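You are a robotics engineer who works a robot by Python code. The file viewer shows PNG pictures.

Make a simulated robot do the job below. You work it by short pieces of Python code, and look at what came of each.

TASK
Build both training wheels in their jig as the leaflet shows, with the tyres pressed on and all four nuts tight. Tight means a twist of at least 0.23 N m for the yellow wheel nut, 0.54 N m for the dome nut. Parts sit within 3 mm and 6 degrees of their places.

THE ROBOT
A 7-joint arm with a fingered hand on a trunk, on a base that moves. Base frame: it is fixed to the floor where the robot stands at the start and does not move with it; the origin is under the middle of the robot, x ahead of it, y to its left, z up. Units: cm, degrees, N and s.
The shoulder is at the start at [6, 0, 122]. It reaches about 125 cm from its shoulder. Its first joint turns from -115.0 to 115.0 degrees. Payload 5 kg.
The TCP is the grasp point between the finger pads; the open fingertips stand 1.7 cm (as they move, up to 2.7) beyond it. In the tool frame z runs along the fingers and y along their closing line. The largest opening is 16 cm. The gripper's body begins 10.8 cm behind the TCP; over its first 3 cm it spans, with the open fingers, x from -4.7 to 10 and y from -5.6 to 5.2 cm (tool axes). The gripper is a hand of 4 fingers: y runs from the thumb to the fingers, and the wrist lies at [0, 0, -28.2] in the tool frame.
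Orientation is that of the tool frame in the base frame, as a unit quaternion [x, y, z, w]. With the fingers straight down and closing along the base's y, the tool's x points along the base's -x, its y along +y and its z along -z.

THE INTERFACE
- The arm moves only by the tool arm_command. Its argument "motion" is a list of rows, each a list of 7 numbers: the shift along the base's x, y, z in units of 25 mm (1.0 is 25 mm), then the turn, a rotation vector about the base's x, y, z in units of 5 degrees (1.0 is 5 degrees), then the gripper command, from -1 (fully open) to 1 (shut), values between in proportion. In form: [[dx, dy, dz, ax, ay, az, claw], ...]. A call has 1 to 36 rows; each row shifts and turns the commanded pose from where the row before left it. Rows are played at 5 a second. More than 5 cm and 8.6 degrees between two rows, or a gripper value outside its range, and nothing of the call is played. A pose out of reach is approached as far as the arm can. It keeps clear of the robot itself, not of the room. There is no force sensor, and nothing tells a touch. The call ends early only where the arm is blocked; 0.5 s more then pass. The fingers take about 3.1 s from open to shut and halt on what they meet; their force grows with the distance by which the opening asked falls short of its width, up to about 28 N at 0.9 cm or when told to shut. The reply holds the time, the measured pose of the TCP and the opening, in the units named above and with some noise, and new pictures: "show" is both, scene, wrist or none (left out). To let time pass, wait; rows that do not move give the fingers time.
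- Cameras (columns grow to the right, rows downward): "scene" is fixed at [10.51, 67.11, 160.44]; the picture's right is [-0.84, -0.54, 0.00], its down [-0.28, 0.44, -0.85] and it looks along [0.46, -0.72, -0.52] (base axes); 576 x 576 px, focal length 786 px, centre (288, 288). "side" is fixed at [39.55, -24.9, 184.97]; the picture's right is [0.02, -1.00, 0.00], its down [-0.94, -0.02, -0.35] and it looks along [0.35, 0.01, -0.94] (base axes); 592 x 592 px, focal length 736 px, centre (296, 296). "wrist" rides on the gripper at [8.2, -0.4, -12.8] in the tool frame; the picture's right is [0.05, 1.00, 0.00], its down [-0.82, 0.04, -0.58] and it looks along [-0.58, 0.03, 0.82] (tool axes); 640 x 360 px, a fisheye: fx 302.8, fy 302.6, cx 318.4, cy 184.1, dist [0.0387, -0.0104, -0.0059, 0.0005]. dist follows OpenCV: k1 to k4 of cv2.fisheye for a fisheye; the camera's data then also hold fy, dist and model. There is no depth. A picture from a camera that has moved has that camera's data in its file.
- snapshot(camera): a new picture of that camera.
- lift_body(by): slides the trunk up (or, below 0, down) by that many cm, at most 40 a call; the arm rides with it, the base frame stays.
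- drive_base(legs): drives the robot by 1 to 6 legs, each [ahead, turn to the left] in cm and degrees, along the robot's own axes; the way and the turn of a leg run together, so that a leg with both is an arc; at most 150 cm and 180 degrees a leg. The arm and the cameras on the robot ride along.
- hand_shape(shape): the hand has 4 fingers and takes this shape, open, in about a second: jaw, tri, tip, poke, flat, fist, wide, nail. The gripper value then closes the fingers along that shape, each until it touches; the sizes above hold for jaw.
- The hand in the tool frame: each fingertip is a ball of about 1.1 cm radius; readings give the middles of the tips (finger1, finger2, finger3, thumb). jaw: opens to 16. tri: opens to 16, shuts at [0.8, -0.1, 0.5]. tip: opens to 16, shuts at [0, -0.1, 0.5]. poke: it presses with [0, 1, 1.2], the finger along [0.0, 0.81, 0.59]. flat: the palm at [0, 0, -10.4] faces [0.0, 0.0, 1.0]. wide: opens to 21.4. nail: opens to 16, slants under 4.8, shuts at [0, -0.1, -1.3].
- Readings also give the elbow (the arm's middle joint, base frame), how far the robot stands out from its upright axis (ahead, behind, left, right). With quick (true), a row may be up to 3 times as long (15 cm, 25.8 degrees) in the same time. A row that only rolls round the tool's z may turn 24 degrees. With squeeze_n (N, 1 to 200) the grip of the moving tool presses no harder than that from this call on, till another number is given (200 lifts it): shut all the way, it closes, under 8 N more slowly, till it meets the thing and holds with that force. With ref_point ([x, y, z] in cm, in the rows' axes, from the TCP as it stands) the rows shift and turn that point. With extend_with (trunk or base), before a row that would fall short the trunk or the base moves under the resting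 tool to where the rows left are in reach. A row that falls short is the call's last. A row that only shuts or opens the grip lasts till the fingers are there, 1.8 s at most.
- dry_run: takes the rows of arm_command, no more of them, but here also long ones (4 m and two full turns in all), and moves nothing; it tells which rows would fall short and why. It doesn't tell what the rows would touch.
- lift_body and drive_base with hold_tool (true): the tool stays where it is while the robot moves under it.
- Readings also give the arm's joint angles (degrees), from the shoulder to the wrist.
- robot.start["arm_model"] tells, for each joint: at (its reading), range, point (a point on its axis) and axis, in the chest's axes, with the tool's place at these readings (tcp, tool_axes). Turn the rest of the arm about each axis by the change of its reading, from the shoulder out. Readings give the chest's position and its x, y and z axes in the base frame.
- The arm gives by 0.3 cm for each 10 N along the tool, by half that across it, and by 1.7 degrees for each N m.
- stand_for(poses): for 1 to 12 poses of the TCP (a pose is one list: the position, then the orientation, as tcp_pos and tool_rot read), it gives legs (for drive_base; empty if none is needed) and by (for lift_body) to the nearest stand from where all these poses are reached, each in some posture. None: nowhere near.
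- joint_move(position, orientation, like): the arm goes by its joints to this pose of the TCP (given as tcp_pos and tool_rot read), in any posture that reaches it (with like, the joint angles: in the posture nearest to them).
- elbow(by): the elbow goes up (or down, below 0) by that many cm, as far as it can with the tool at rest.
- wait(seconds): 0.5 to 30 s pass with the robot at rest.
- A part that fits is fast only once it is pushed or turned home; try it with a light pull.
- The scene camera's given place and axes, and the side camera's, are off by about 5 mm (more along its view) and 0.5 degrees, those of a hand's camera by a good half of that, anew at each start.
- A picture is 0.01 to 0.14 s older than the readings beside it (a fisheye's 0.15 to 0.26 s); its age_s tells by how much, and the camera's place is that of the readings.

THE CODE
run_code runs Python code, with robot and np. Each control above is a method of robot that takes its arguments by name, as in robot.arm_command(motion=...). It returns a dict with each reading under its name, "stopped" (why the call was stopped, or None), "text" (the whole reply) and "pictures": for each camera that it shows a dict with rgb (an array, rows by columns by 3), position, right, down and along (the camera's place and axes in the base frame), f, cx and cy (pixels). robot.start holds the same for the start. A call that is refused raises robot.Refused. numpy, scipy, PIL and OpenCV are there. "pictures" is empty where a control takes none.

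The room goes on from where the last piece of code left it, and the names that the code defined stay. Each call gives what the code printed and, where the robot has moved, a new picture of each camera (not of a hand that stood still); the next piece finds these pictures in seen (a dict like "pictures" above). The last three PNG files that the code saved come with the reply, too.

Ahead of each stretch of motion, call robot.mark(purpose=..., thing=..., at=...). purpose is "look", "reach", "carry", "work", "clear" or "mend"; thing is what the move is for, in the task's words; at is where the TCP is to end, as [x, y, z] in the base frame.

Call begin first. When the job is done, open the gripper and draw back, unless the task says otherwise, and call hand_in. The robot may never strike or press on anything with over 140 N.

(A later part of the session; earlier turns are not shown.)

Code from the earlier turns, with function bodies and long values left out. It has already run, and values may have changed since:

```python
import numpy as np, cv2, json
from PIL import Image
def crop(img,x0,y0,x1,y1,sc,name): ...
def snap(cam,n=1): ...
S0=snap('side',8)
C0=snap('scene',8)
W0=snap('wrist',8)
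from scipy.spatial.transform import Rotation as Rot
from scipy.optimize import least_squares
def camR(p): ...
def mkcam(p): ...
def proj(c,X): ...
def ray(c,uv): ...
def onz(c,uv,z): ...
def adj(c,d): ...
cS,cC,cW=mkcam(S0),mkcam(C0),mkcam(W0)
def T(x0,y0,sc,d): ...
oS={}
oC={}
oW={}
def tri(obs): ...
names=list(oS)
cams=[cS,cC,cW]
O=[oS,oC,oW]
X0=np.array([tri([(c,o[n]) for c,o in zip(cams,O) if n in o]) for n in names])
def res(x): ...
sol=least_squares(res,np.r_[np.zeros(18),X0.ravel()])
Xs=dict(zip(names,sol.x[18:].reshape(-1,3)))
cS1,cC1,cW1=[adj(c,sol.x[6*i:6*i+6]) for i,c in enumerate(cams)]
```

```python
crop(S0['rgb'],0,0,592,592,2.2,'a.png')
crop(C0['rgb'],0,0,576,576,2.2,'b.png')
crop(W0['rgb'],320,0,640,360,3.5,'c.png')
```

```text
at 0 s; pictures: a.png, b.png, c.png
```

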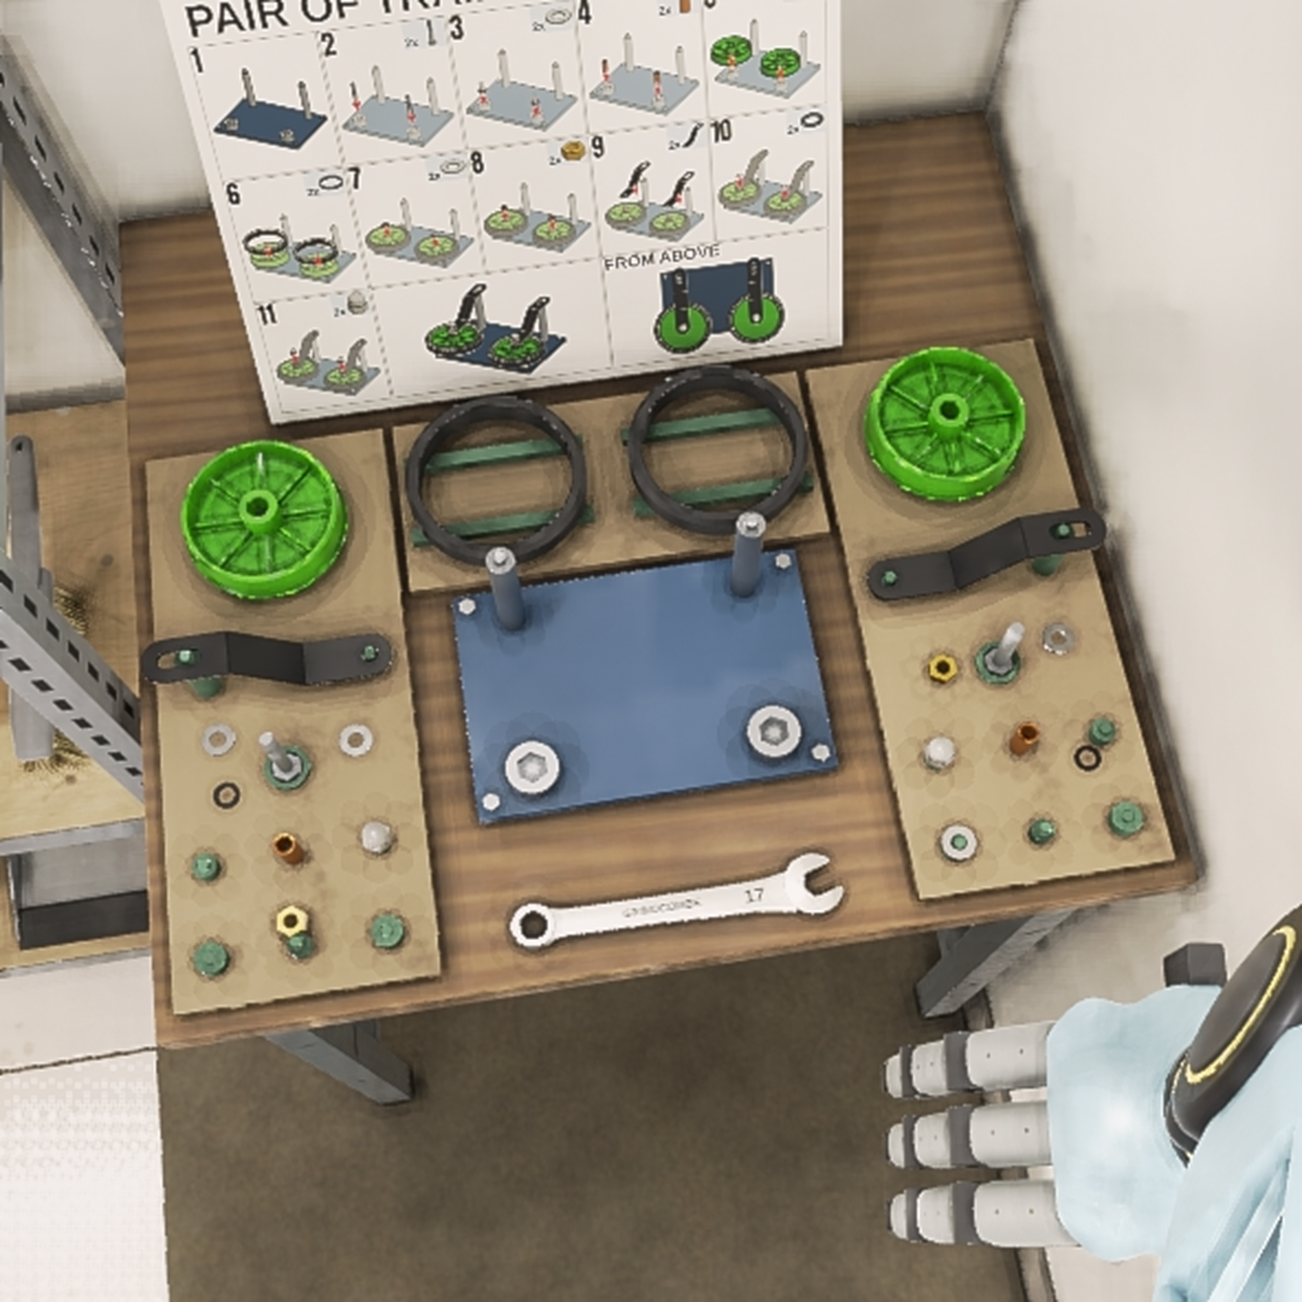

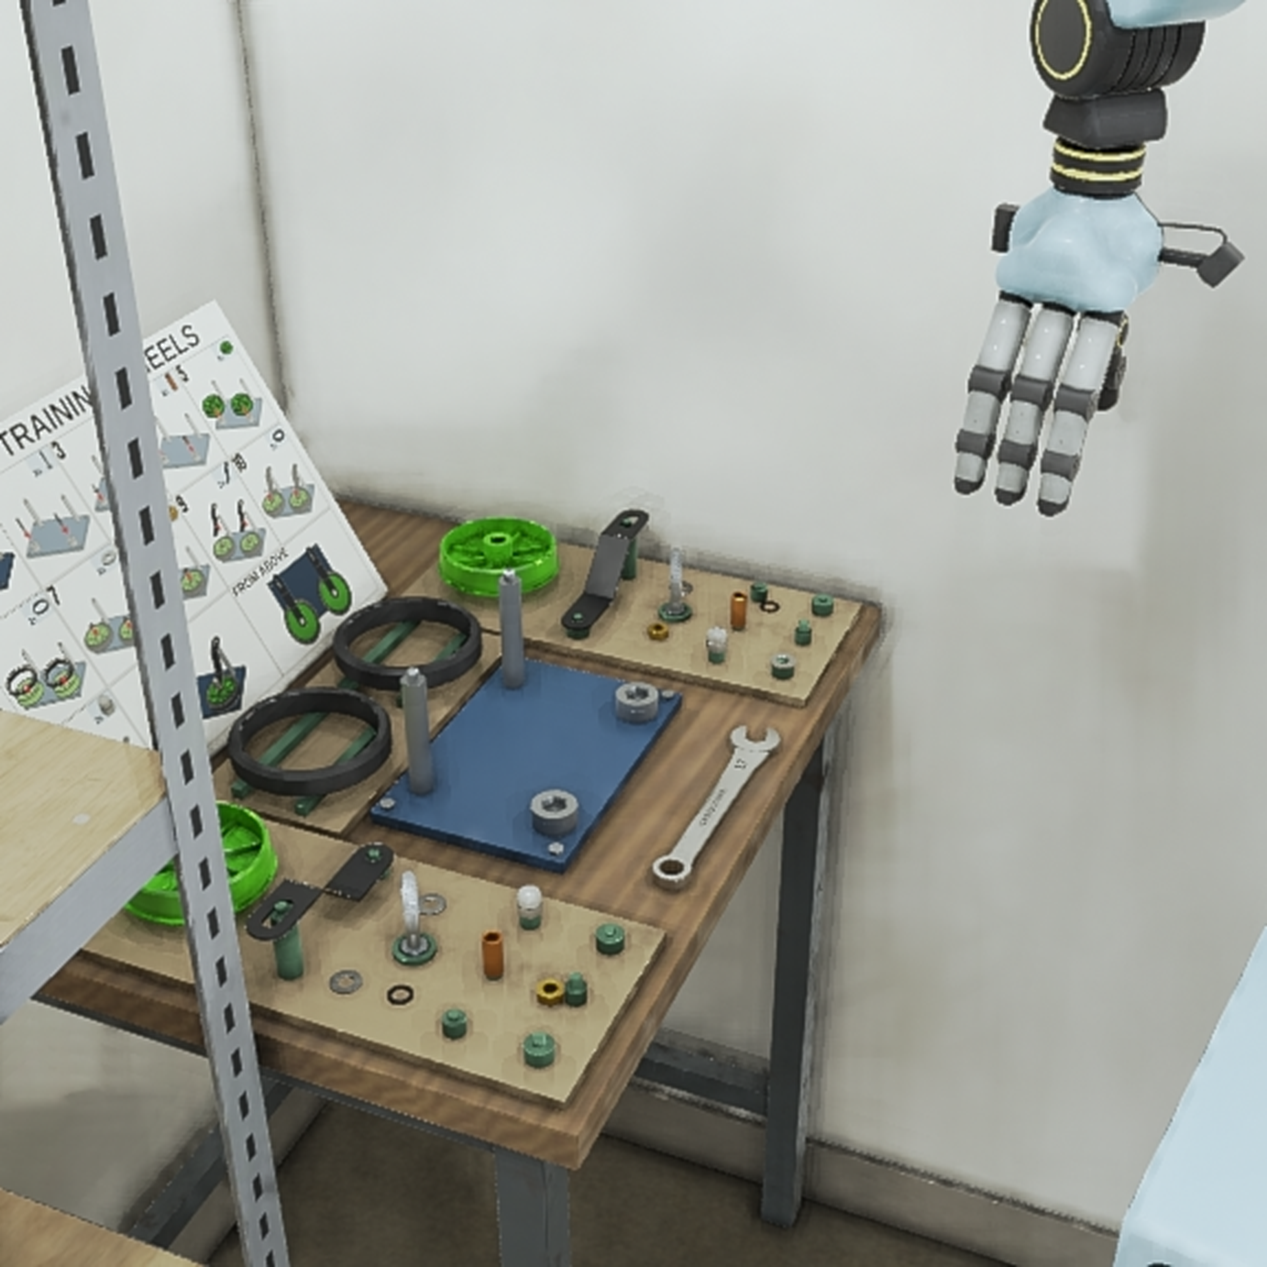

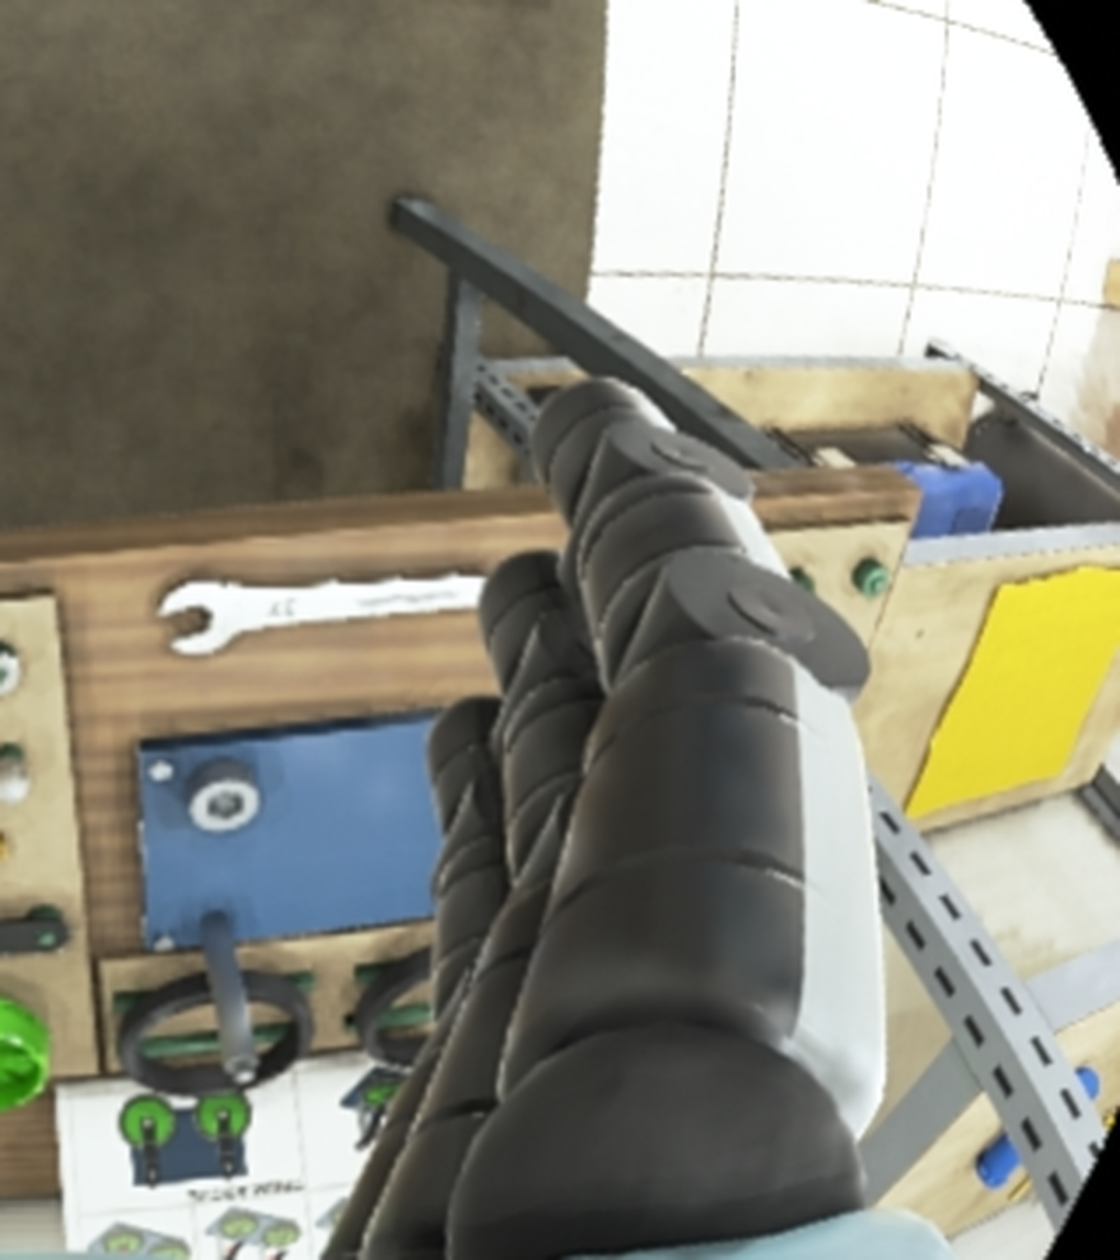

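```python
ang=np.radians(9.7); U=np.array([np.cos(ang),np.sin(ang),0]); V=np.array([-np.sin(ang),np.cos(ang),0]); O0=(Xs['sockL']+Xs['sockR'])/2*[1,1,0]
def uv_(X): X=np.asarray(X); return np.stack([(X-O0)@U,(X-O0)@V,X[...,2]],-1)
for n in names: print(n,uv_(Xs[n]))
k=2.2
print('table corners',[uv_(onz(cS1,np.array(p)/k,80.1)) for p in [(160,1047),(1198,875),(988,110),(120,222)]])
print('wall corner', uv_(tri([(cS1,np.array([1005,50])/k),(cC1,np.array([268,300])/k)])))
for z in (80,90,100,110): print(z,'wallcorner',uv_(onz(cS1,np.array([1005,50])/k,z)))
# shelf post: vertical line from two bearings
def bearing(c,p): d=ray(c,p); return c['pos'][:2],d[:2]/np.linalg.norm(d[:2])
def isect(a,b):
    t=np.linalg.solve(np.array([a[1],-b[1]]).T,b[0]-a[0]); return a[0]+a[1]*t[0]
for ps in [(0,520),(0,590),(0,655)]:
  for pc in [(20,0),(95,0)]:
    q=isect(bearing(cS1,np.array(ps)/k),bearing(cC1,np.array(pc)/k)); print('shelf post',q,uv_([q[0],q[1],0]))
print('leaflet', [uv_(onz(cS1,np.array(p)/k,80.5)) for p in [(272,422),(843,345)]], uv_(onz(cC1,np.array([388,592])/k,80.5)))
d=ray(cC1,np.array([216,301])/k); 
v0=uv_(onz(cS1,np.array((843,345))/k,80.5))[1]; t=(v0-uv_(cC1['pos'])[1])/(d@V); print('leaflet top right',uv_(cC1['pos']+d*t))
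print('legs',[ (onz(cS1,np.array(p)/k,0),uv_(onz(cS1,np.array(p)/k,0))) for p in [(400,1100),(935,1015),(1050,1290),(985,1000)]])
print('robot',uv_([0,0,0]))
print('tyres',[uv_(onz(cS1,np.array(p)/k,83.5)) for p in [(496,474),(717,444)]], 'Lhub',uv_(onz(cS1,np.array([55+310/5,190+202/5]),84.8)))
def Rtool(yaw):
    # yaw 0 = start orientation (camera toward the robot)
    return Rot.from_euler('z',yaw,degrees=True)*Rot.from_quat([0,1,0,0])
poses=[list(Xs['Rhub']+[0,0,-2])+list(Rtool(0).as_quat()), list(Xs['Rhub']+[0,0,12])+list(Rtool(0).as_quat()), list(Xs['Lnut'])+list(Rtool(0).as_quat())]
print(robot.stand_for(poses=[[float(x) for x in p] for p in poses]))
```

```text
Lw1 [ 5.78 28.61 80.88]
Lw2 [ 4.3  19.5  80.88]
Lblk [ 1.84 28.32 80.88]
Lbolt [ 3.01 24.1  87.42]
Lsl [-2.94 24.1  84.12]
Lnut [-7.31 24.59 81.52]
Lslot [ 9.81 29.1  86.51]
Lhole [ 9.8  17.78 82.59]
LtNL [-11.97  32.48  80.74]
LtNR [-12.    15.69  80.73]
Rw1 [  4.19 -28.76  80.88]
Rw2 [ -9.01 -18.57  82.05]
Rblk [ -4.42 -28.62  80.88]
Rbolt [  2.95 -24.11  87.4 ]
Rsl [ -2.93 -24.18  84.11]
Rnut [  3.12 -20.31  81.52]
Rslot [  9.75 -29.06  86.43]
Rhole [  9.78 -17.88  82.52]
Rhub [ 20.66 -24.23  84.78]
RtNL [-11.97 -15.55  80.74]
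RtNR [-11.94 -32.57  80.75]
postL [11.23  7.95 91.8 ]
postR [11.09 -7.93 91.8 ]
sockL [-0.    8.03 82.97]
sockR [ 0.   -8.03 82.97]
scNL [-1.46 11.03 81.45]
scNR [ -1.49 -11.02  81.45]
scFL [12.57 11.01 81.44]
ring [-9.87  9.37 81.03]
table corners [array([-13.72,  33.66,  80.1 ]), array([-13.13, -33.99,  80.1 ]), array([ 48.81, -34.31,  80.1 ]), array([48.87, 33.72, 80.1 ])]
wall corner [ 41.4  -27.87 101.67]
80 wallcorner [ 54.43 -37.02  80.  ]
90 wallcorner [ 46.24 -33.01  90.  ]
100 wallcorner [ 38.05 -29.   100.  ]
110 wallcorner [ 29.86 -24.99 110.  ]
shelf post [78.16 12.25] [12.81 34.9   0.  ]
shelf post [75.78  9.95] [10.08 33.04  0.  ]
shelf post [76.11 13.9 ] [11.07 36.88  0.  ]
shelf post [73.92 11.57] [ 8.52 34.95  0.  ]
shelf post [74.02 15.59] [ 9.3  38.89  0.  ]
shelf post [72.02 13.22] [ 6.93 36.9   0.  ]
leaflet [array([29.52, 23.39, 80.5 ]), array([ 29.42, -18.76,  80.5 ])] [ 29.15 -18.24  80.5 ]
leaflet top right [ 44.4  -18.76 106.33]
legs [(array([56.34,  3.42,  0.  ]), array([-10.18,  29.88,   0.  ])), (array([ 66.43, -55.97,   0.  ]), array([-10.24, -30.36,   0.  ])), (array([ 37.88, -66.79,   0.  ]), array([-40.21, -36.21,   0.  ])), (array([ 68.17, -61.67,   0.  ]), array([ -9.48, -36.28,   0.  ]))]
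robot [-66.29  36.     0.  ]
tyres [array([21.27,  7.77, 83.5 ]), array([21.21, -7.81, 83.5 ])] Lhub [20.63 24.08 84.8 ]
{'stopped': None, 'text': 'legs: [[0.0, -33.7], [27.04, 0.0], [0.0, 33.7]]\nby: 0.0', 'legs': [[0.0, -33.7], [27.04, 0.0], [0.0, 33.7]], 'by': 0.0, 'pictures': {}}
at 0 s; pictures: scene, wrist, side
```

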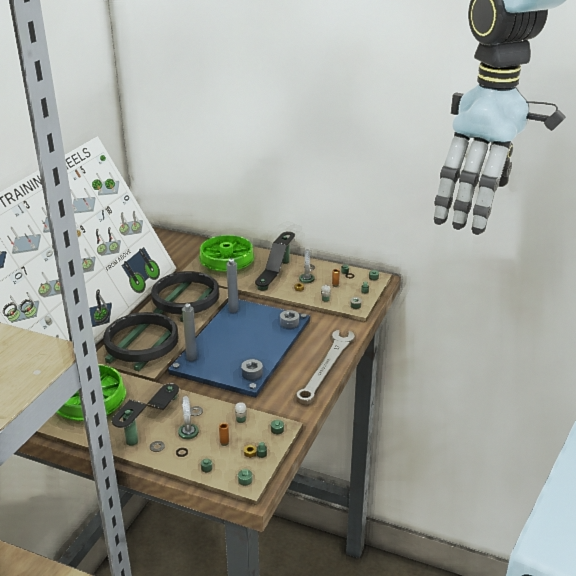

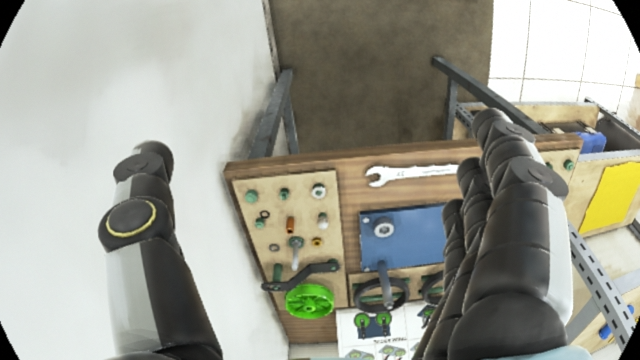

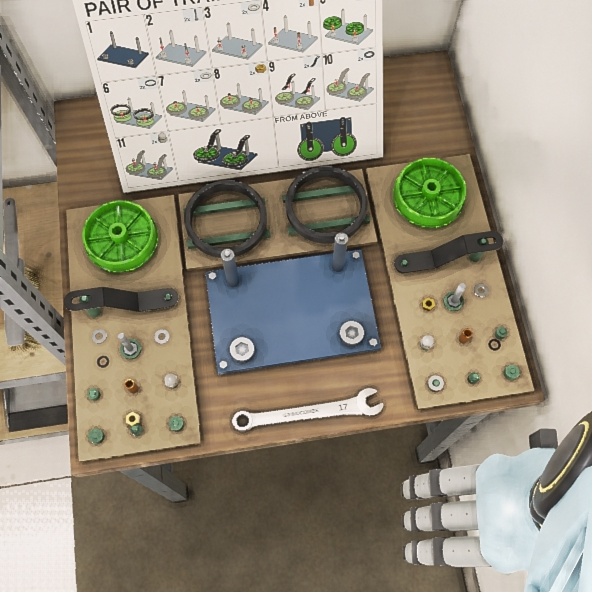

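```python
AM=robot.start['arm_model']
def fk(q,chest=np.zeros(3),CR=np.eye(3)):
    R=np.eye(3);t=np.zeros(3);pts=[]
    for i in range(7):
        p=np.array(AM['point'][i]);a=np.array(AM['axis'][i]);a=a/np.linalg.norm(a)
        pts.append(R@p+t)
        Ri=Rot.from_rotvec(a*np.radians(q[i]-AM['at'][i])).as_matrix()
        t=R@(p-Ri@p)+t; R=R@Ri
    P=R@np.array(AM['tcp'])+t; A=R@np.array(AM['tool_axes']).T
    return chest+CR@P,CR@A,[chest+CR@p for p in pts]
p,A,pts=fk(AM['at'])
print(np.linalg.norm(pts[3]-pts[1]),np.linalg.norm(pts[5]-pts[3]))
for j4 in (2,20,40,60,80,100,120,147):
    q=list(AM['at']);q[3]=j4; _,_,pt=fk(q); print(j4,np.linalg.norm(pt[5]-pt[1]))
q=isect(bearing(cS1,np.array([1005,50])/k),bearing(cC1,np.array([268,300])/k)); print('wall corner',uv_([q[0],q[1],0]))
q=isect(bearing(cS1,np.array([1018,0])/k),bearing(cC1,np.array([240,0])/k)); print('wall corner',uv_([q[0],q[1],0]))
r=robot.snapshot(camera='wrist'); print(r.keys(), r['pictures']['wrist']['position'])
print([robot.snapshot(camera='wrist')['pictures']['wrist']['position'] for i in range(4)])
def W2(u,v,z): return O0+u*U+v*V+np.array([0,0,z])
def ortho(c,img,cen,half,res=100,z=None,world=False):
    # top view, up = +u, left = +v ; cen in bench frame
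    n=int(2*half*res); g=(np.arange(n)+0.5)/res-half
    uu,vv=np.meshgrid(cen[0]-g,cen[1]-g,indexing='ij')
    X=O0+uu[...,None]*U+vv[...,None]*V+np.array([0,0,cen[2]])
    m=proj(c,X)-0.5
    return cv2.remap(img,m[...,0].astype(np.float32),m[...,1].astype(np.float32),cv2.INTER_CUBIC)
S0=snap('side',16)
ims=[ortho(cS1,S0['rgb'],c_,2,80) for c_ in [(0,8.03,82.97),(0,-8.03,82.97),(3.0,24.1,81.4),(3.0,-24.1,81.4),(-7.31,24.59,81.52),(3.12,-20.31,81.52),(-3,18.6,83),(-3,-18.6,83)]]
Image.fromarray(np.vstack([np.hstack(ims[:4]),np.hstack(ims[4:])])).save('a.png')
```

```text
50.10804426436937 46.285701895941905
2 96.14184631746983
20 96.04862622790023
40 93.17777426714132
60 87.48091211259485
80 79.13223690795976
100 68.38768482493627
120 55.57861287245716
147 35.73441542497798
wall corner [ 50.41 -35.06   0.  ]
wall corner [ 49.1 -34.3   0. ]
dict_keys(['stopped', 'text', 'taken', 'pictures']) [ 36.63 -45.75 120.71]
[array([ 36.63, -45.75, 120.71]), array([ 36.63, -45.75, 120.71]), array([ 36.63, -45.75, 120.71]), array([ 36.63, -45.75, 120.71])]
at 0 s; pictures: a.png
```

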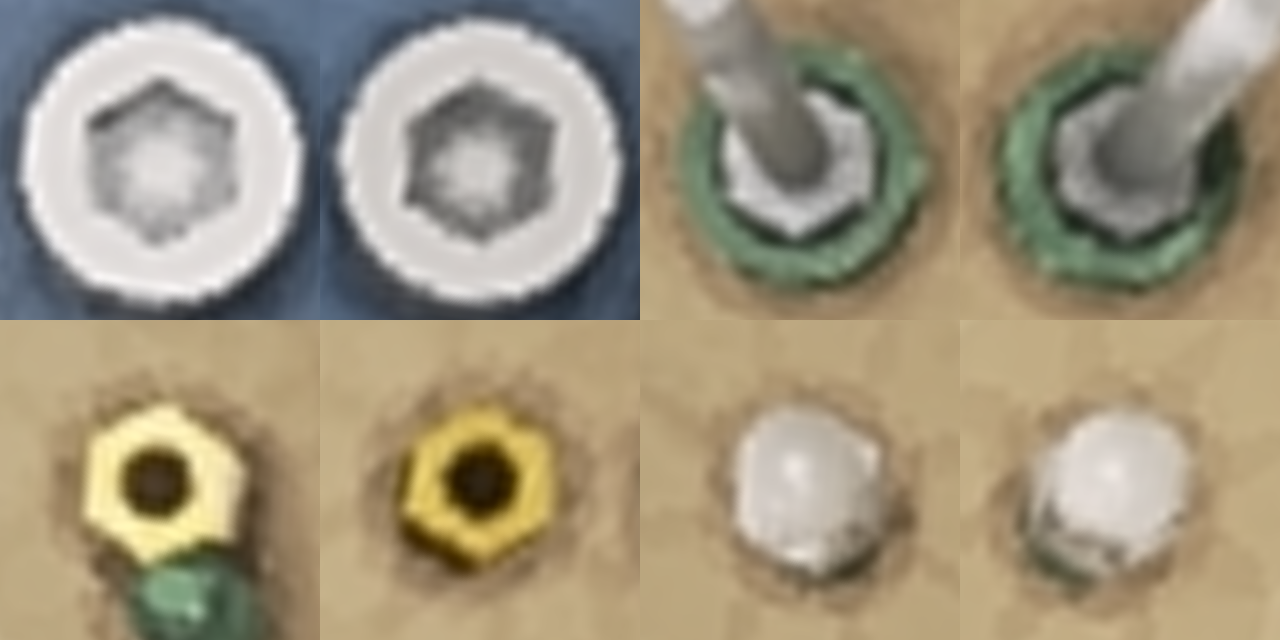

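```python
import pickle, os
BY=9.7
def RT(psi,tx=0,ty=0):
    # bench yaw psi (0: hand camera toward the robot); tilts about tool x / y
    return Rot.from_euler('z',psi+BY,degrees=True)*Rot.from_quat([0,1,0,0])*Rot.from_euler('xy',[tx,ty],degrees=True)
CAMT=np.array([8.2,-0.4,-12.8])
_R0=Rot.from_rotvec([0,0,0])
A0=np.array(AM['tool_axes']).T; 
RCT=A0.T@cW['R']      # nominal camera axes in the tool frame
print(RCT.T, A0.T@(cW['pos']-np.array([44.82,-45.34,107.89])))
class St: pass
st=St(); st.p=np.array([44.85,-45.34,107.89]); st.R=Rot.from_matrix(A0); st.g=-1.0; st.last=robot.start
LOG=[]
def gval(w): return float(np.clip(1-w/8,-1,1))
def brief(r):
    p=np.array(r['tcp_pos']); e=(Rot.from_quat(r['tool_rot'])*st.R.inv()).as_rotvec(degrees=True)
    print('t',r['t'],'stop',r['stopped'],'bench',uv_(p),'err',p-st.p,'rerr',e,'w',r['width'],'q',r['joint angles'])
def send(poses,show=None,dry=False,quiet=False,**kw):
    # poses: list of (p,R,g)
    rows=[];p=st.p;R=st.R
    for (p1,R1,g1) in poses:
        rows.append([float(x) for x in list((p1-p)/2.5)+list((R1*R.inv()).as_rotvec(degrees=True)/5)+[g1]]); p,R=p1,R1
    if dry: 
        return robot.dry_run(motion=rows[:36])['text']
    for i in range(0,len(rows),36):
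        a=dict(motion=rows[i:i+36],**kw)
        if show and i+36>=len(rows): a['show']=show
        r=robot.arm_command(**a)
        st.p,st.R,st.g=poses[min(i+36,len(rows))-1]; st.p=np.array(st.p); st.last=r
        LOG.append(dict(t=r['t'],cmd=st.p.copy(),R=st.R,tcp=r['tcp_pos'],rot=r['tool_rot'],w=r['width']))
        if r['stopped']:
            print('STOPPED',r['text']); break
    if not quiet: brief(r)
    return r
def path(wps,v=3.5,w=7.5,g=None,blend=2.0,vend=0.5,acc=1.0,v0=None):
    # wps: list of (p,R) ; smooth rows through them. v cm/row, w deg/row
    P=[st.p]+[np.array(a[0],float) for a in wps]; Rs=[st.R]+[a[1] for a in wps]
    pts=[];rv=[];cum=np.zeros(1)
    S=[0]
    for i in range(len(P)-1):
        S.append(S[-1]+max(np.linalg.norm(P[i+1]-P[i]),(Rs[i+1]*Rs[i].inv()).magnitude()*57.3*v/w,1e-3))
    S=np.array(S); L=S[-1]
    def at(s):
        s=np.clip(s,0,L); i=min(np.searchsorted(S,s,side='right')-1,len(P)-2); f=(s-S[i])/(S[i+1]-S[i])
        return P[i]+(P[i+1]-P[i])*f, Rot.from_rotvec((Rs[i+1]*Rs[i].inv()).as_rotvec()*f)*Rs[i]
    ss=[];s=0;vv=0 if v0 is None else v0
    while s<L-1e-6:
        vv=min(vv+acc,v,np.sqrt(vend**2+2*acc*0.7*max(L-s-vend,0))); s=min(L,s+vv); ss.append(s)
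    ss=np.array(ss)
    out=[]
    for s in ss:
        b=min(blend,s,L-s)
        p=np.mean([at(s+d)[0] for d in np.linspace(-b,b,9)],0)
        out.append((p,at(s)[1],st.g if g is None else g))
    return out
def mark(purpose,thing,at): robot.mark(purpose=purpose,thing=thing,at=[round(float(x),2) for x in at])
mark('reach','axle bolt (right)',W2(2.95,-24.1,85.5))
r=robot.hand_shape(shape='tip'); print(r['text'])
ps=path([(W2(-6,-15,103),RT(-90))],g=gval(4.0))
print(len(ps),send(ps,dry=True))
r=send(ps,show='wrist'); print(r['text'])
```

```text
[[ 0.05  1.   -0.  ]
 [-0.82  0.04 -0.58]
 [-0.58  0.03  0.82]] [  8.18  -0.41 -12.83]
t: 0.9
tcp_pos: [45.07, -45.27, 107.84]
tool_rot: [-0.001, 1.0, 0.0, 0.001]
width: 16.0
shape: tip
fingertips: [[2.95, 12.11, -1.21], [-0.01, 8.97, 0.69], [-3.04, 12.06, -1.21], [0.05, -9.29, 0.42]]
joint angles: [72.9, 26.8, 29.3, 111.3, -17.7, 46.3, -123.9]
elbow: [15.33, -24.14, 164.82]
trunk travel left (down, up): [-57.5, 41.5]
robot x, y, heading: [-0.1, -0.67, 0.1]
stands out: [51.8, 31.0, 35.0, 56.2]
chest position: [-0.09, -0.07, 122.05]
chest axes: [[1.0, 0.0, 0.0], [0.0, 1.0, 0.0001], [0.0, -0.0001, 1.0]]
14 every row is in reach
fingertips at the last pose, as now bent (base frame): [[79.6, -35.1, 104.1], [77.0, -38.6, 102.2], [80.6, -41.0, 104.1], [59.0, -41.7, 102.5]]
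t 4.0 stop None bench [ -5.89 -15.02 102.83] err [ 0.12  0.   -0.17] rerr [ 0.06  0.25 -0.13] w 3.94 q [38.3, 40.8, 7.9, 88.9, -6.6, 51.0, -37.7]
t: 4.0
tcp_pos: [68.14, -40.11, 102.83]
tool_rot: [0.646, 0.764, -0.001, -0.002]
width: 3.94
shape: tip
fingertips: [[2.98, 12.5, -1.46], [-0.05, 3.02, 0.62], [-3.02, 12.46, -1.53], [0.01, -3.31, 0.46]]
joint angles: [38.3, 40.8, 7.9, 88.9, -6.6, 51.0, -37.7]
elbow: [34.51, -21.75, 156.81]
joints allow a turn about the tool's z of: [250.0, -170.0]
trunk travel left (down, up): [-57.5, 41.5]
robot x, y, heading: [-0.1, -0.67, 0.1]
stands out: [82.5, 31.0, 35.0, 46.6]
chest position: [-0.1, -0.07, 122.05]
chest axes: [[1.0, 0.0, 0.0], [0.0, 1.0, 0.0002], [0.0, -0.0002, 1.0]]
at 4 s; pictures: scene, wrist, side
```

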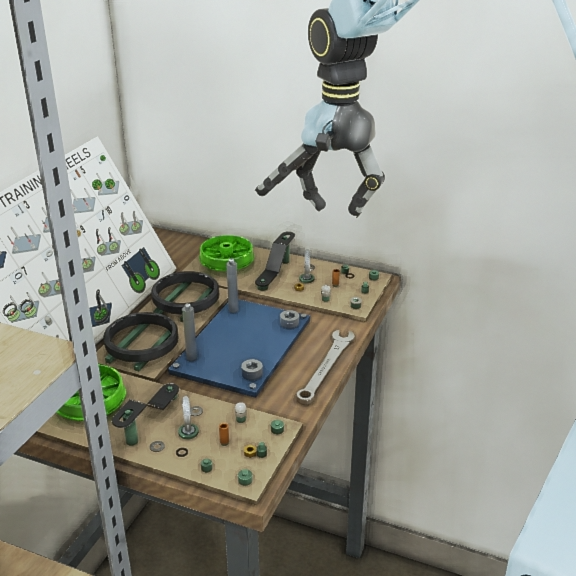

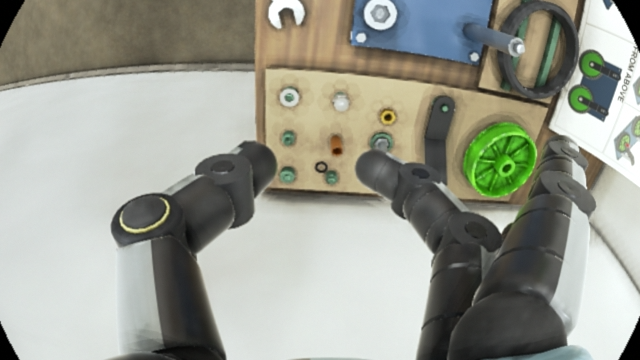

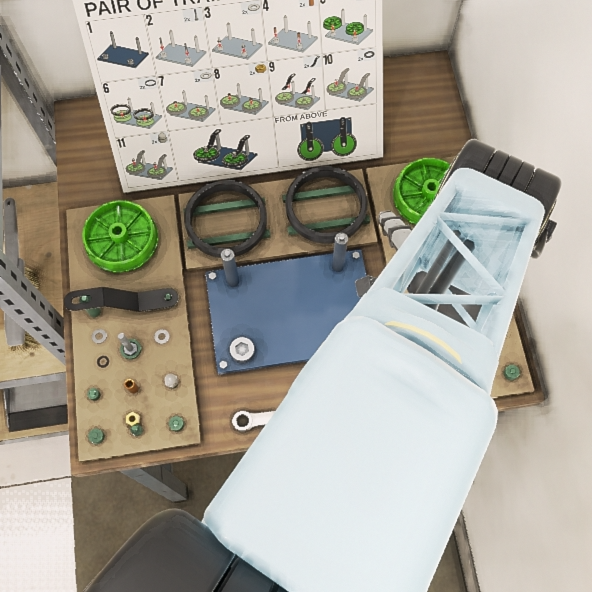

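```python
VIEWS={}
def keep(name,n=6,cams=('wrist',)):
    d=dict(r={k:v for k,v in st.last.items() if k!='pictures'},cmd=st.p.copy(),R=st.R)
    for c in cams: d[c]=snap(c,n)
    VIEWS[name]=d; return d
VIEWS['start']=dict(r={k:v for k,v in robot.start.items() if k!='pictures'},cmd=np.array([44.85,-45.34,107.89]),R=Rot.from_matrix(A0),wrist=W0,scene=C0,side=S0)
def toolpose(pic):
    c=mkcam(pic); A=c['R']@RCT.T; return c['pos']-A@CAMT,Rot.from_matrix(A)
d=keep('h1',cams=('wrist','scene'))
p,R=toolpose(d['wrist']); print(p,st.p,(R*st.R.inv()).as_rotvec(degrees=True))
r=robot.drive_base(legs=[[0,-41],[19.7,0],[0,41]],hold_tool=True); st.last=r; print(r['text'])
d=keep('h2',cams=('wrist','scene'))
p,R=toolpose(d['wrist']); print(p,st.p,(R*st.R.inv()).as_rotvec(degrees=True))
```

```text
[ 67.91 -40.15 103.  ] [ 68.02 -40.11 103.  ] [ 0.16  0.19 -0.11]
t: 20.6
tcp_pos: [67.73, -40.96, 103.03]
tool_rot: [0.649, 0.76, 0.001, 0.001]
width: 3.95
shape: tip
fingertips: [[2.98, 12.5, -1.46], [-0.05, 3.02, 0.62], [-3.02, 12.46, -1.53], [0.01, -3.31, 0.46]]
joint angles: [35.9, 23.7, 7.1, 120.6, -4.5, 35.8, -35.6]
elbow: [40.38, -26.9, 165.83]
trunk travel left (down, up): [-57.5, 41.5]
robot x, y, heading: [15.01, -12.83, -1.1]
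stands out: [67.7, 31.0, 35.0, 35.0]
chest position: [14.8, -12.95, 122.0]
chest axes: [[0.9999, -0.0159, 0.0001], [0.0159, 0.9999, 0.0001], [-0.0001, -0.0001, 1.0]]
[ 67.51 -41.02 103.09] [ 68.02 -40.11 103.  ] [-0.   -0.23 -0.75]
at 21 s; pictures: scene, wrist, side
```

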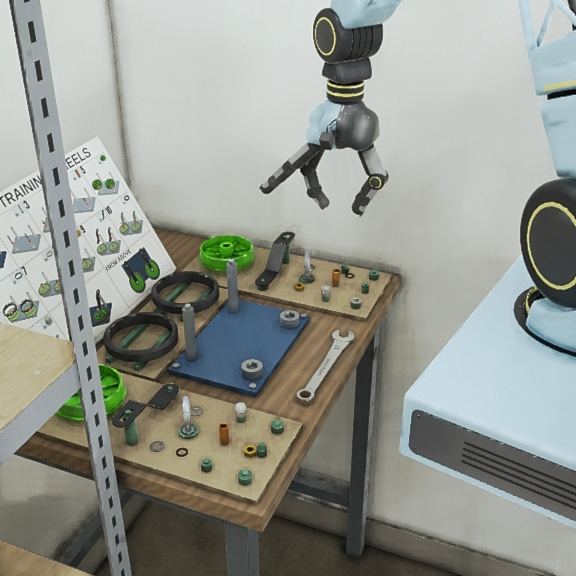

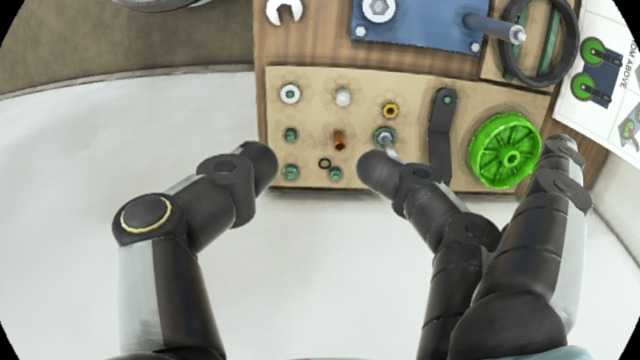

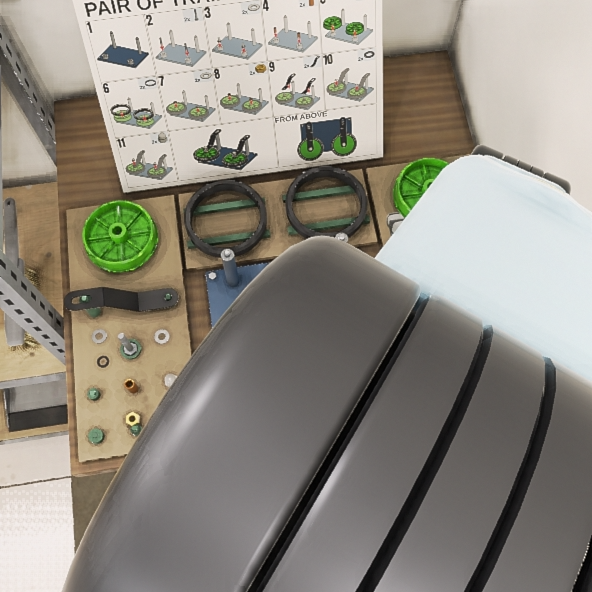

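```python
st.p,st.R=toolpose(VIEWS['h2']['wrist'])
def planeview(c,img,p,R,x0,yr,zr,res=40,grid=True):
    ys=np.arange(yr[0],yr[1],1/res)+0.5/res; zs=np.arange(zr[0],zr[1],1/res)+0.5/res
    zz,yy=np.meshgrid(zs,ys,indexing='ij')
    X=p+np.stack([np.full_like(yy,x0),yy,zz],-1)@R.as_matrix().T
    m=proj(c,X)-0.5
    im=cv2.remap(img,m[...,0].astype(np.float32),m[...,1].astype(np.float32),cv2.INTER_CUBIC).copy()
    if grid:
        for y in range(int(np.ceil(yr[0]/2))*2,int(yr[1])+1,2):
            for z in range(int(np.ceil(zr[0]/2))*2,int(zr[1])+1,2):
                cv2.circle(im,(int((y-yr[0])*res),int((z-zr[0])*res)),2,(255,0,0),-1)
            cv2.putText(im,str(y),(int((y-yr[0])*res),12),0,0.45,(255,0,0),1)
        for z in range(int(np.ceil(zr[0]/2))*2,int(zr[1])+1,2): cv2.putText(im,str(z),(0,int((z-zr[0])*res)),0,0.45,(255,0,0),1)
    return im
d=VIEWS['h2']
Image.fromarray(planeview(cC1,d['scene']['rgb'],st.p,st.R,0,(-10,16),(-36,4),28)).save('a.png')
Image.fromarray(planeview(mkcam(d['wrist']),d['wrist']['rgb'],st.p,st.R,0,(-10,16),(-12,4),45)).save('b.png')
crop(d['wrist']['rgb'],240,0,600,210,3.8,'c.png')
```

```text
at 21 s; pictures: a.png, b.png, c.png
```

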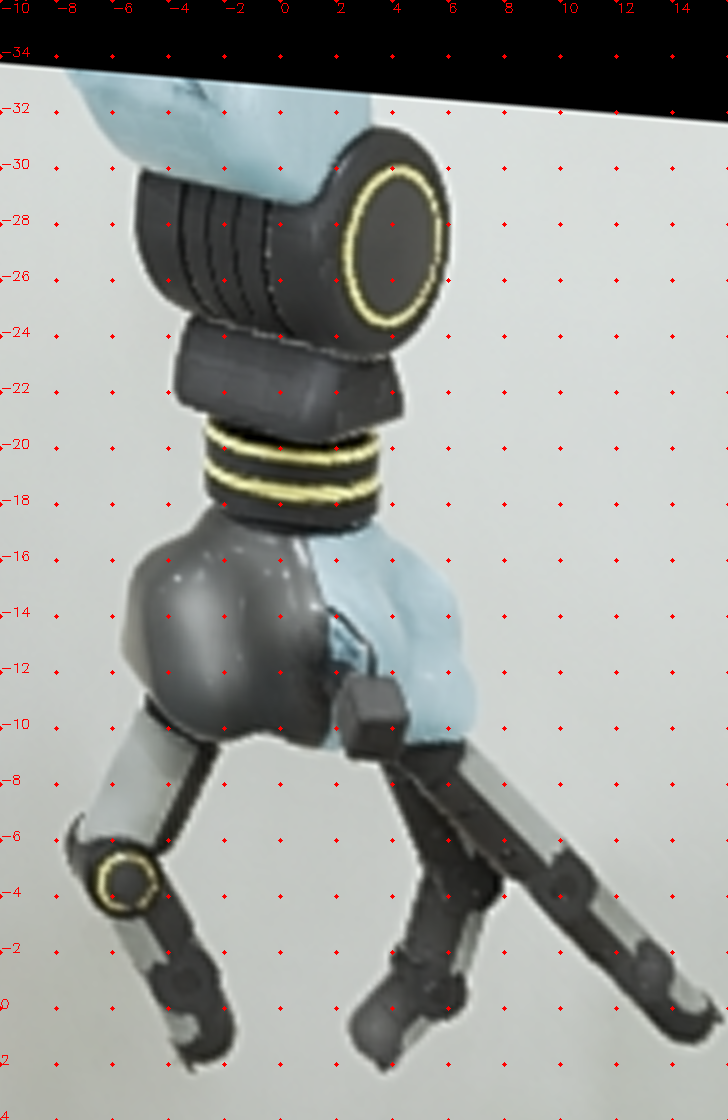

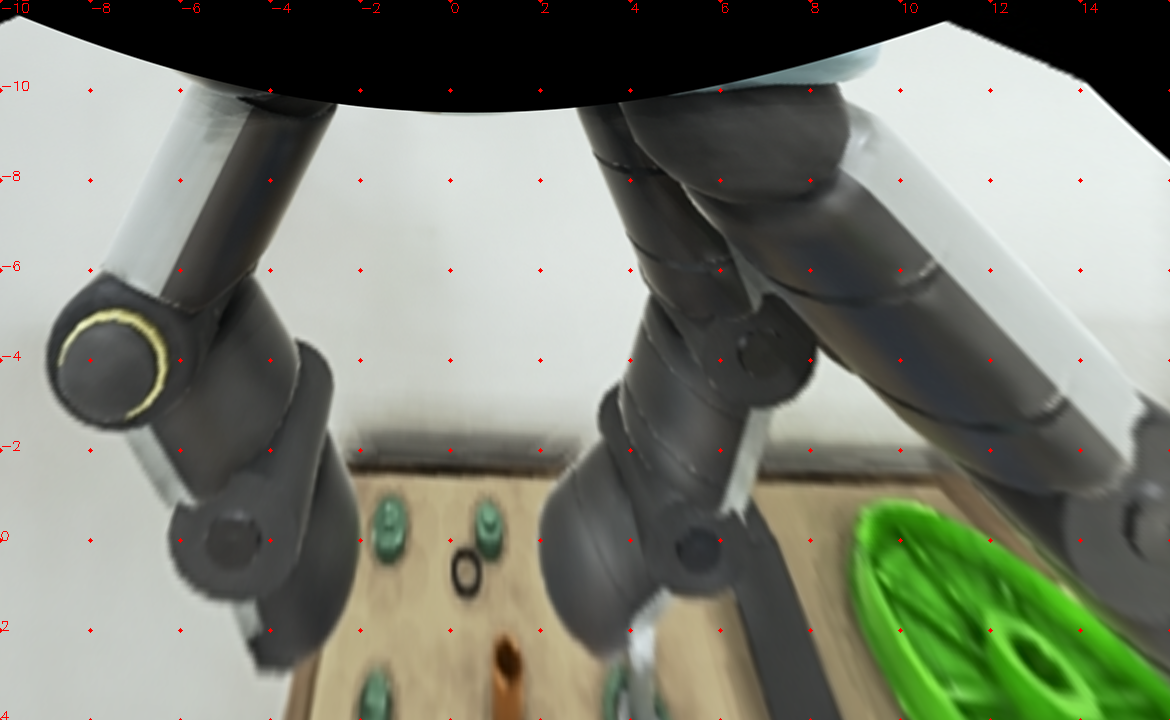

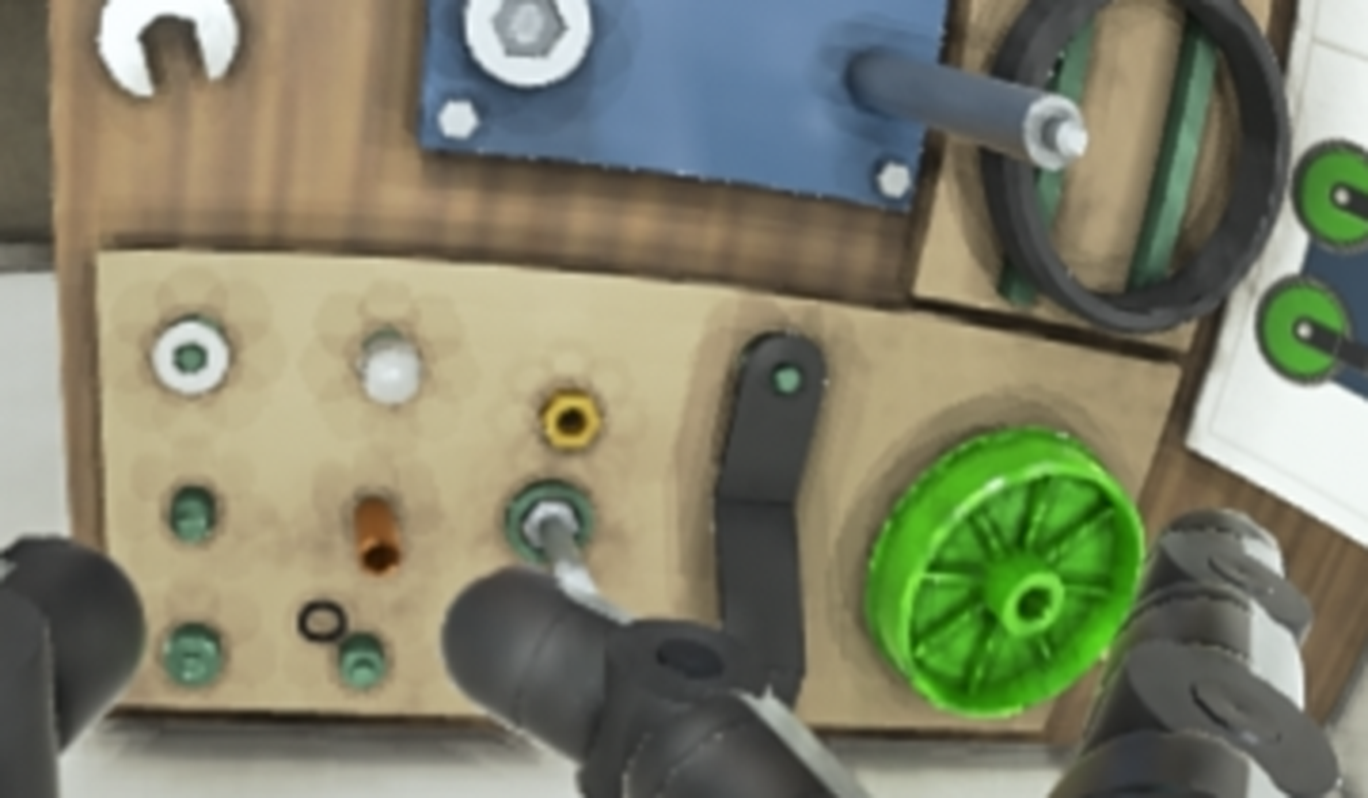

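```python
a=robot.snapshot(camera='wrist')['pictures']['wrist']['rgb'].astype(float); b=robot.snapshot(camera='wrist')['pictures']['wrist']['rgb'].astype(float); print('frame noise',np.std(a-b))
from scipy.ndimage import map_coordinates, gaussian_filter1d
def samp(img,uv):
    return np.stack([map_coordinates(img[...,k].astype(np.float32),[uv[...,1]-0.5,uv[...,0]-0.5],order=3,mode='nearest') for k in range(3)],-1)
def circ(X,r,th,n=(0,0,1)):
    n=np.array(n,float); n/=np.linalg.norm(n); e1=U-n*(U@n); e1/=np.linalg.norm(e1); e2=np.cross(n,e1)
    return X+r*(np.cos(th)[...,None]*e1+np.sin(th)[...,None]*e2)
def edges(img,pts,nrm,rng,wts=None):
    s=np.arange(-rng-1,rng+1.01,0.125)
    uv=pts[:,None,:]+s[None,:,None]*nrm[:,None,:]
    v=samp(img,uv); g=gaussian_filter1d(v,3,axis=1,order=1)*8
    m=np.linalg.norm(g,axis=-1) if wts is None else np.maximum(g@np.array(wts,float),0)
    m=m[:,8:-8]; s=s[8:-8]; i=np.argmax(m,1); ok=(i>0)&(i<len(s)-1); i=np.clip(i,1,len(s)-2); j=np.arange(len(i))
    den=m[j,i-1]-2*m[j,i]+m[j,i+1]; off=np.where(den<-1e-9,0.5*(m[j,i-1]-m[j,i+1])/np.minimum(den,-1e-9),0)
    H,Wd=img.shape[:2]; ok&=(pts[:,0]>3)&(pts[:,0]<Wd-3)&(pts[:,1]>3)&(pts[:,1]<H-3)
    return pts+nrm*(s[i]+off*0.125)[:,None],m[j,i],ok
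def fitcirc(c,img,X,r,wts=None,rng=(3.5,2,1.5),arcs=None,n=(0,0,1),fixr=False,N=72,thr=6):
    X=np.array(X,float); th=np.linspace(0,2*np.pi,N,endpoint=False)
    if arcs is not None:
        d=np.degrees(th); th=th[np.any([((d-a)%360)<=((b-a)%360) for a,b in arcs],0)]
    nn=np.array(n,float); nn/=np.linalg.norm(nn); e1=U-nn*(U@nn); e1/=np.linalg.norm(e1); e2=np.cross(nn,e1)
    for g in rng:
        p=proj(c,circ(X,r,th,n)); t=proj(c,circ(X,r,th+1e-3,n))-p; t/=np.linalg.norm(t,axis=1,keepdims=True)
        nr=np.stack([t[:,1],-t[:,0]],1); nr*=np.sign(np.sum(nr*(p-proj(c,X)),1))[:,None]
        e,m,ok=edges(img,p,nr,g,wts); ok&=m>thr
        if ok.sum()<8: return None
        f=lambda x:np.sum((proj(c,circ(X+x[0]*e1+x[1]*e2,r+(0 if fixr else x[2]),th[ok],n))-e[ok])*nr[ok],1)
        s=least_squares(f,np.zeros(3),loss='cauchy',f_scale=0.35); X=X+s.x[0]*e1+s.x[1]*e2; r=r+(0 if fixr else s.x[2])
    rs=f(s.x*0) if False else s.fun
    return dict(X=X,r=r,px=proj(c,X),mad=np.median(np.abs(rs)),inl=(np.abs(rs)<0.6).sum()/N,e=e[ok])
DK=(-.33,-.33,-.33); BR=(.33,.33,.33)
# name: bench centre, radius, edge polarity going outward
FE=dict(sockR=[(0,-8.03,82.97),1.75,DK],sockL=[(0,8.03,82.97),1.75,DK],
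 Rw2=[(-9.01,-18.57,82.05),1.05,DK],Rblk=[(-4.42,-28.62,80.88),0.85,BR],Lblk=[(1.84,28.32,80.88),0.85,BR],
 Rw1=[(4.19,-28.76,80.88),1.05,(0.5,0,-0.7)],Lw1=[(5.78,28.61,80.88),1.05,(0.5,0,-0.7)],Lw2=[(4.3,19.5,80.88),1.05,(0.2,0,-0.7)],
 Rnut=[(3.12,-20.31,81.52),0.45,BR],Lnut=[(-7.31,24.59,81.52),0.45,BR],
 scNR=[(-1.49,-11.02,81.45),0.52,DK],scNL=[(-1.46,11.03,81.45),0.52,DK],scFR=[(12.55,-11.02,81.45),0.52,DK],scFL=[(12.57,11.01,81.45),0.52,DK],
 Rsl=[(-2.93,-24.18,84.11),0.52,(0.8,0.3,0)],Lsl=[(-2.94,24.1,84.12),0.52,(0.8,0.3,0)],
 Rhub=[(20.66,-24.23,84.78),0.7,(0,1,0)],Lhub=[(20.63,24.08,84.8),0.7,(0,1,0)],ring=[(-9.87,9.37,81.03),0.95,BR])
FX={k:W2(*v[0]) for k,v in FE.items()}
HE=np.zeros(6)
def wcam(pic,he=None):
    he=HE if he is None else he
    c=mkcam(pic); A=c['R']@RCT.T
    c['pos']=c['pos']+A@he[:3]; c['R']=A@Rot.from_rotvec(np.radians(he[3:6])).as_matrix()@RCT
    return c
OBS={}
def measure(vn,feats,cam='wrist',c=None,out='a.png',rng=(3.5,2,1.5)):
    pic=VIEWS[vn][cam]; c=c or wcam(pic); tiles=[]
    for f in feats:
        o=fitcirc(c,pic['rgb'],FX[f],FE[f][1],FE[f][2],rng=rng)
        if o is None: print(vn,f,'none'); continue
        OBS[(vn,cam,f)]=o['px']; print(vn,cam,f,'d',uv_(o['X'])[:2]-uv_(FX[f])[:2],'r %.3f mad %.2f inl %.2f'%(o['r'],o['mad'],o['inl']))
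        tiles.append(tile(pic['rgb'],o['px'],[proj(c,circ(o['X'],o['r'],np.linspace(0,6.28,24)))],max(12,1.5*np.abs(o['e']-o['px']).max()),f))
    return tiles
def tile(img,px,ptsl,half,label='',size=200):
    sc=size/(2*half); M=np.array([[sc,0,-(px[0]-half-0.5)*sc-0.5],[0,sc,-(px[1]-half-0.5)*sc-0.5]])
    im=cv2.warpAffine(img,M,(size,size),flags=cv2.INTER_CUBIC)
    cols=[(255,0,0),(0,0,255),(255,0,255),(0,200,200),(255,128,0)]
    for i,pts in enumerate(ptsl):
        for q in np.atleast_2d(pts): cv2.circle(im,(int(round(((q[0]-px[0]+half)*sc-0.5)*8)),int(round(((q[1]-px[1]+half)*sc-0.5)*8))),8,cols[i%5],-1,cv2.LINE_AA,3)
    cv2.putText(im,label,(2,12),0,0.45,(255,255,255),1); return im
def sheet(tiles,name='a.png',n=7):
    n=min(n,len(tiles))
    while len(tiles)%n: tiles.append(np.zeros_like(tiles[0]))
    Image.fromarray(np.vstack([np.hstack(tiles[i:i+n]) for i in range(0,len(tiles),n)])).save(name)
HE=np.r_[A0.T@sol.x[12:15],A0.T@sol.x[15:18]]
ts=measure('start',['sockR','Rw2','Rblk','Rnut','scNR','Rw1'])
ts+=measure('h1',['sockR','Rw2','Rblk','Rnut','scNR','scFR','Rsl','Rhub'])
ts+=measure('h2',['sockR','Rw2','Rblk','Rnut','scNR','scFR','Rsl','Rhub'])
VIEWS['start']['side']=S0
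ts+=measure('start',list(FE),'side',cS1,rng=(2,1.5,1))
sheet(ts,n=8)
```

```text
frame noise 2.025876756076444
start wrist sockR d [0.03 0.03] r 1.730 mad 0.10 inl 1.00
start wrist Rw2 d [0.08 0.04] r 1.119 mad 0.14 inl 0.93
start wrist Rblk d [ 0.05 -0.02] r 0.924 mad 0.12 inl 0.97
start wrist Rnut d [0.18 0.01] r 0.443 mad 0.05 inl 1.00
start wrist scNR d [0.14 0.01] r 0.538 mad 0.06 inl 1.00
start Rw1 none
h1 wrist sockR d [-0.04 -0.12] r 1.741 mad 0.13 inl 0.72
h1 wrist Rw2 d [-0.32  0.03] r 1.113 mad 0.14 inl 1.00
h1 wrist Rblk d [-0.6  -0.02] r 0.884 mad 0.09 inl 1.00
h1 wrist Rnut d [-0.33 -0.22] r 0.483 mad 0.12 inl 1.00
h1 wrist scNR d [-0.11 -0.11] r 0.537 mad 0.17 inl 1.00
h1 wrist scFR d [-0.06 -0.45] r 0.543 mad 0.10 inl 1.00
h1 wrist Rsl d [-0.38 -0.09] r 0.478 mad 0.23 inl 0.78
h1 wrist Rhub d [-0.39 -0.53] r 0.702 mad 0.15 inl 1.00
h2 wrist sockR d [-0.56 -0.3 ] r 1.740 mad 0.11 inl 0.57
h2 wrist Rw2 d [-0.23 -0.19] r 0.711 mad 0.39 inl 0.43
h2 wrist Rblk d [-0.15 -0.12] r 0.830 mad 0.28 inl 0.25
h2 wrist Rnut d [-0.11  0.08] r 0.649 mad 0.21 inl 0.43
h2 wrist scNR d [0.07 0.18] r 0.703 mad 0.24 inl 0.31
h2 wrist scFR d [-0.45 -0.36] r 0.536 mad 0.12 inl 1.00
h2 wrist Rsl d [-0.24 -0.1 ] r 0.563 mad 0.32 inl 0.47
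h2 wrist Rhub d [-0.4  -0.32] r 0.732 mad 0.12 inl 0.99
start side sockR d [-0.03 -0.  ] r 1.746 mad 0.06 inl 1.00
start side sockL d [-0.02 -0.02] r 1.749 mad 0.06 inl 1.00
start side Rw2 d [-0.01 -0.03] r 1.114 mad 0.12 inl 1.00
start side Rblk d [-0.06  0.01] r 0.886 mad 0.13 inl 1.00
start side Lblk d [-0.03 -0.02] r 0.890 mad 0.12 inl 1.00
start side Rw1 d [-0.07  0.01] r 1.068 mad 0.22 inl 0.81
start side Lw1 d [0.03 0.02] r 1.071 mad 0.11 inl 0.93
start side Lw2 d [ 0.03 -0.  ] r 1.089 mad 0.09 inl 1.00
start side Rnut d [-0.02 -0.02] r 0.472 mad 0.07 inl 1.00
start side Lnut d [-0.04  0.04] r 0.454 mad 0.04 inl 1.00
start side scNR d [-0.01 -0.02] r 0.551 mad 0.12 inl 1.00
start side scNL d [-0.02 -0.  ] r 0.541 mad 0.08 inl 1.00
start side scFR d [ 0.01 -0.07] r 0.520 mad 0.08 inl 1.00
start side scFL d [-0.02 -0.01] r 0.544 mad 0.10 inl 1.00
start side Rsl d [-0.1  -0.04] r 0.494 mad 0.11 inl 1.00
start side Lsl d [-0.05  0.07] r 0.491 mad 0.07 inl 1.00
start side Rhub d [-0.04  0.1 ] r 0.704 mad 0.20 inl 1.00
start side Lhub d [-0.02 -0.01] r 0.740 mad 0.09 inl 1.00
start side ring d [-0.05 -0.03] r 0.885 mad 0.12 inl 0.99
at 21 s; pictures: a.png
```

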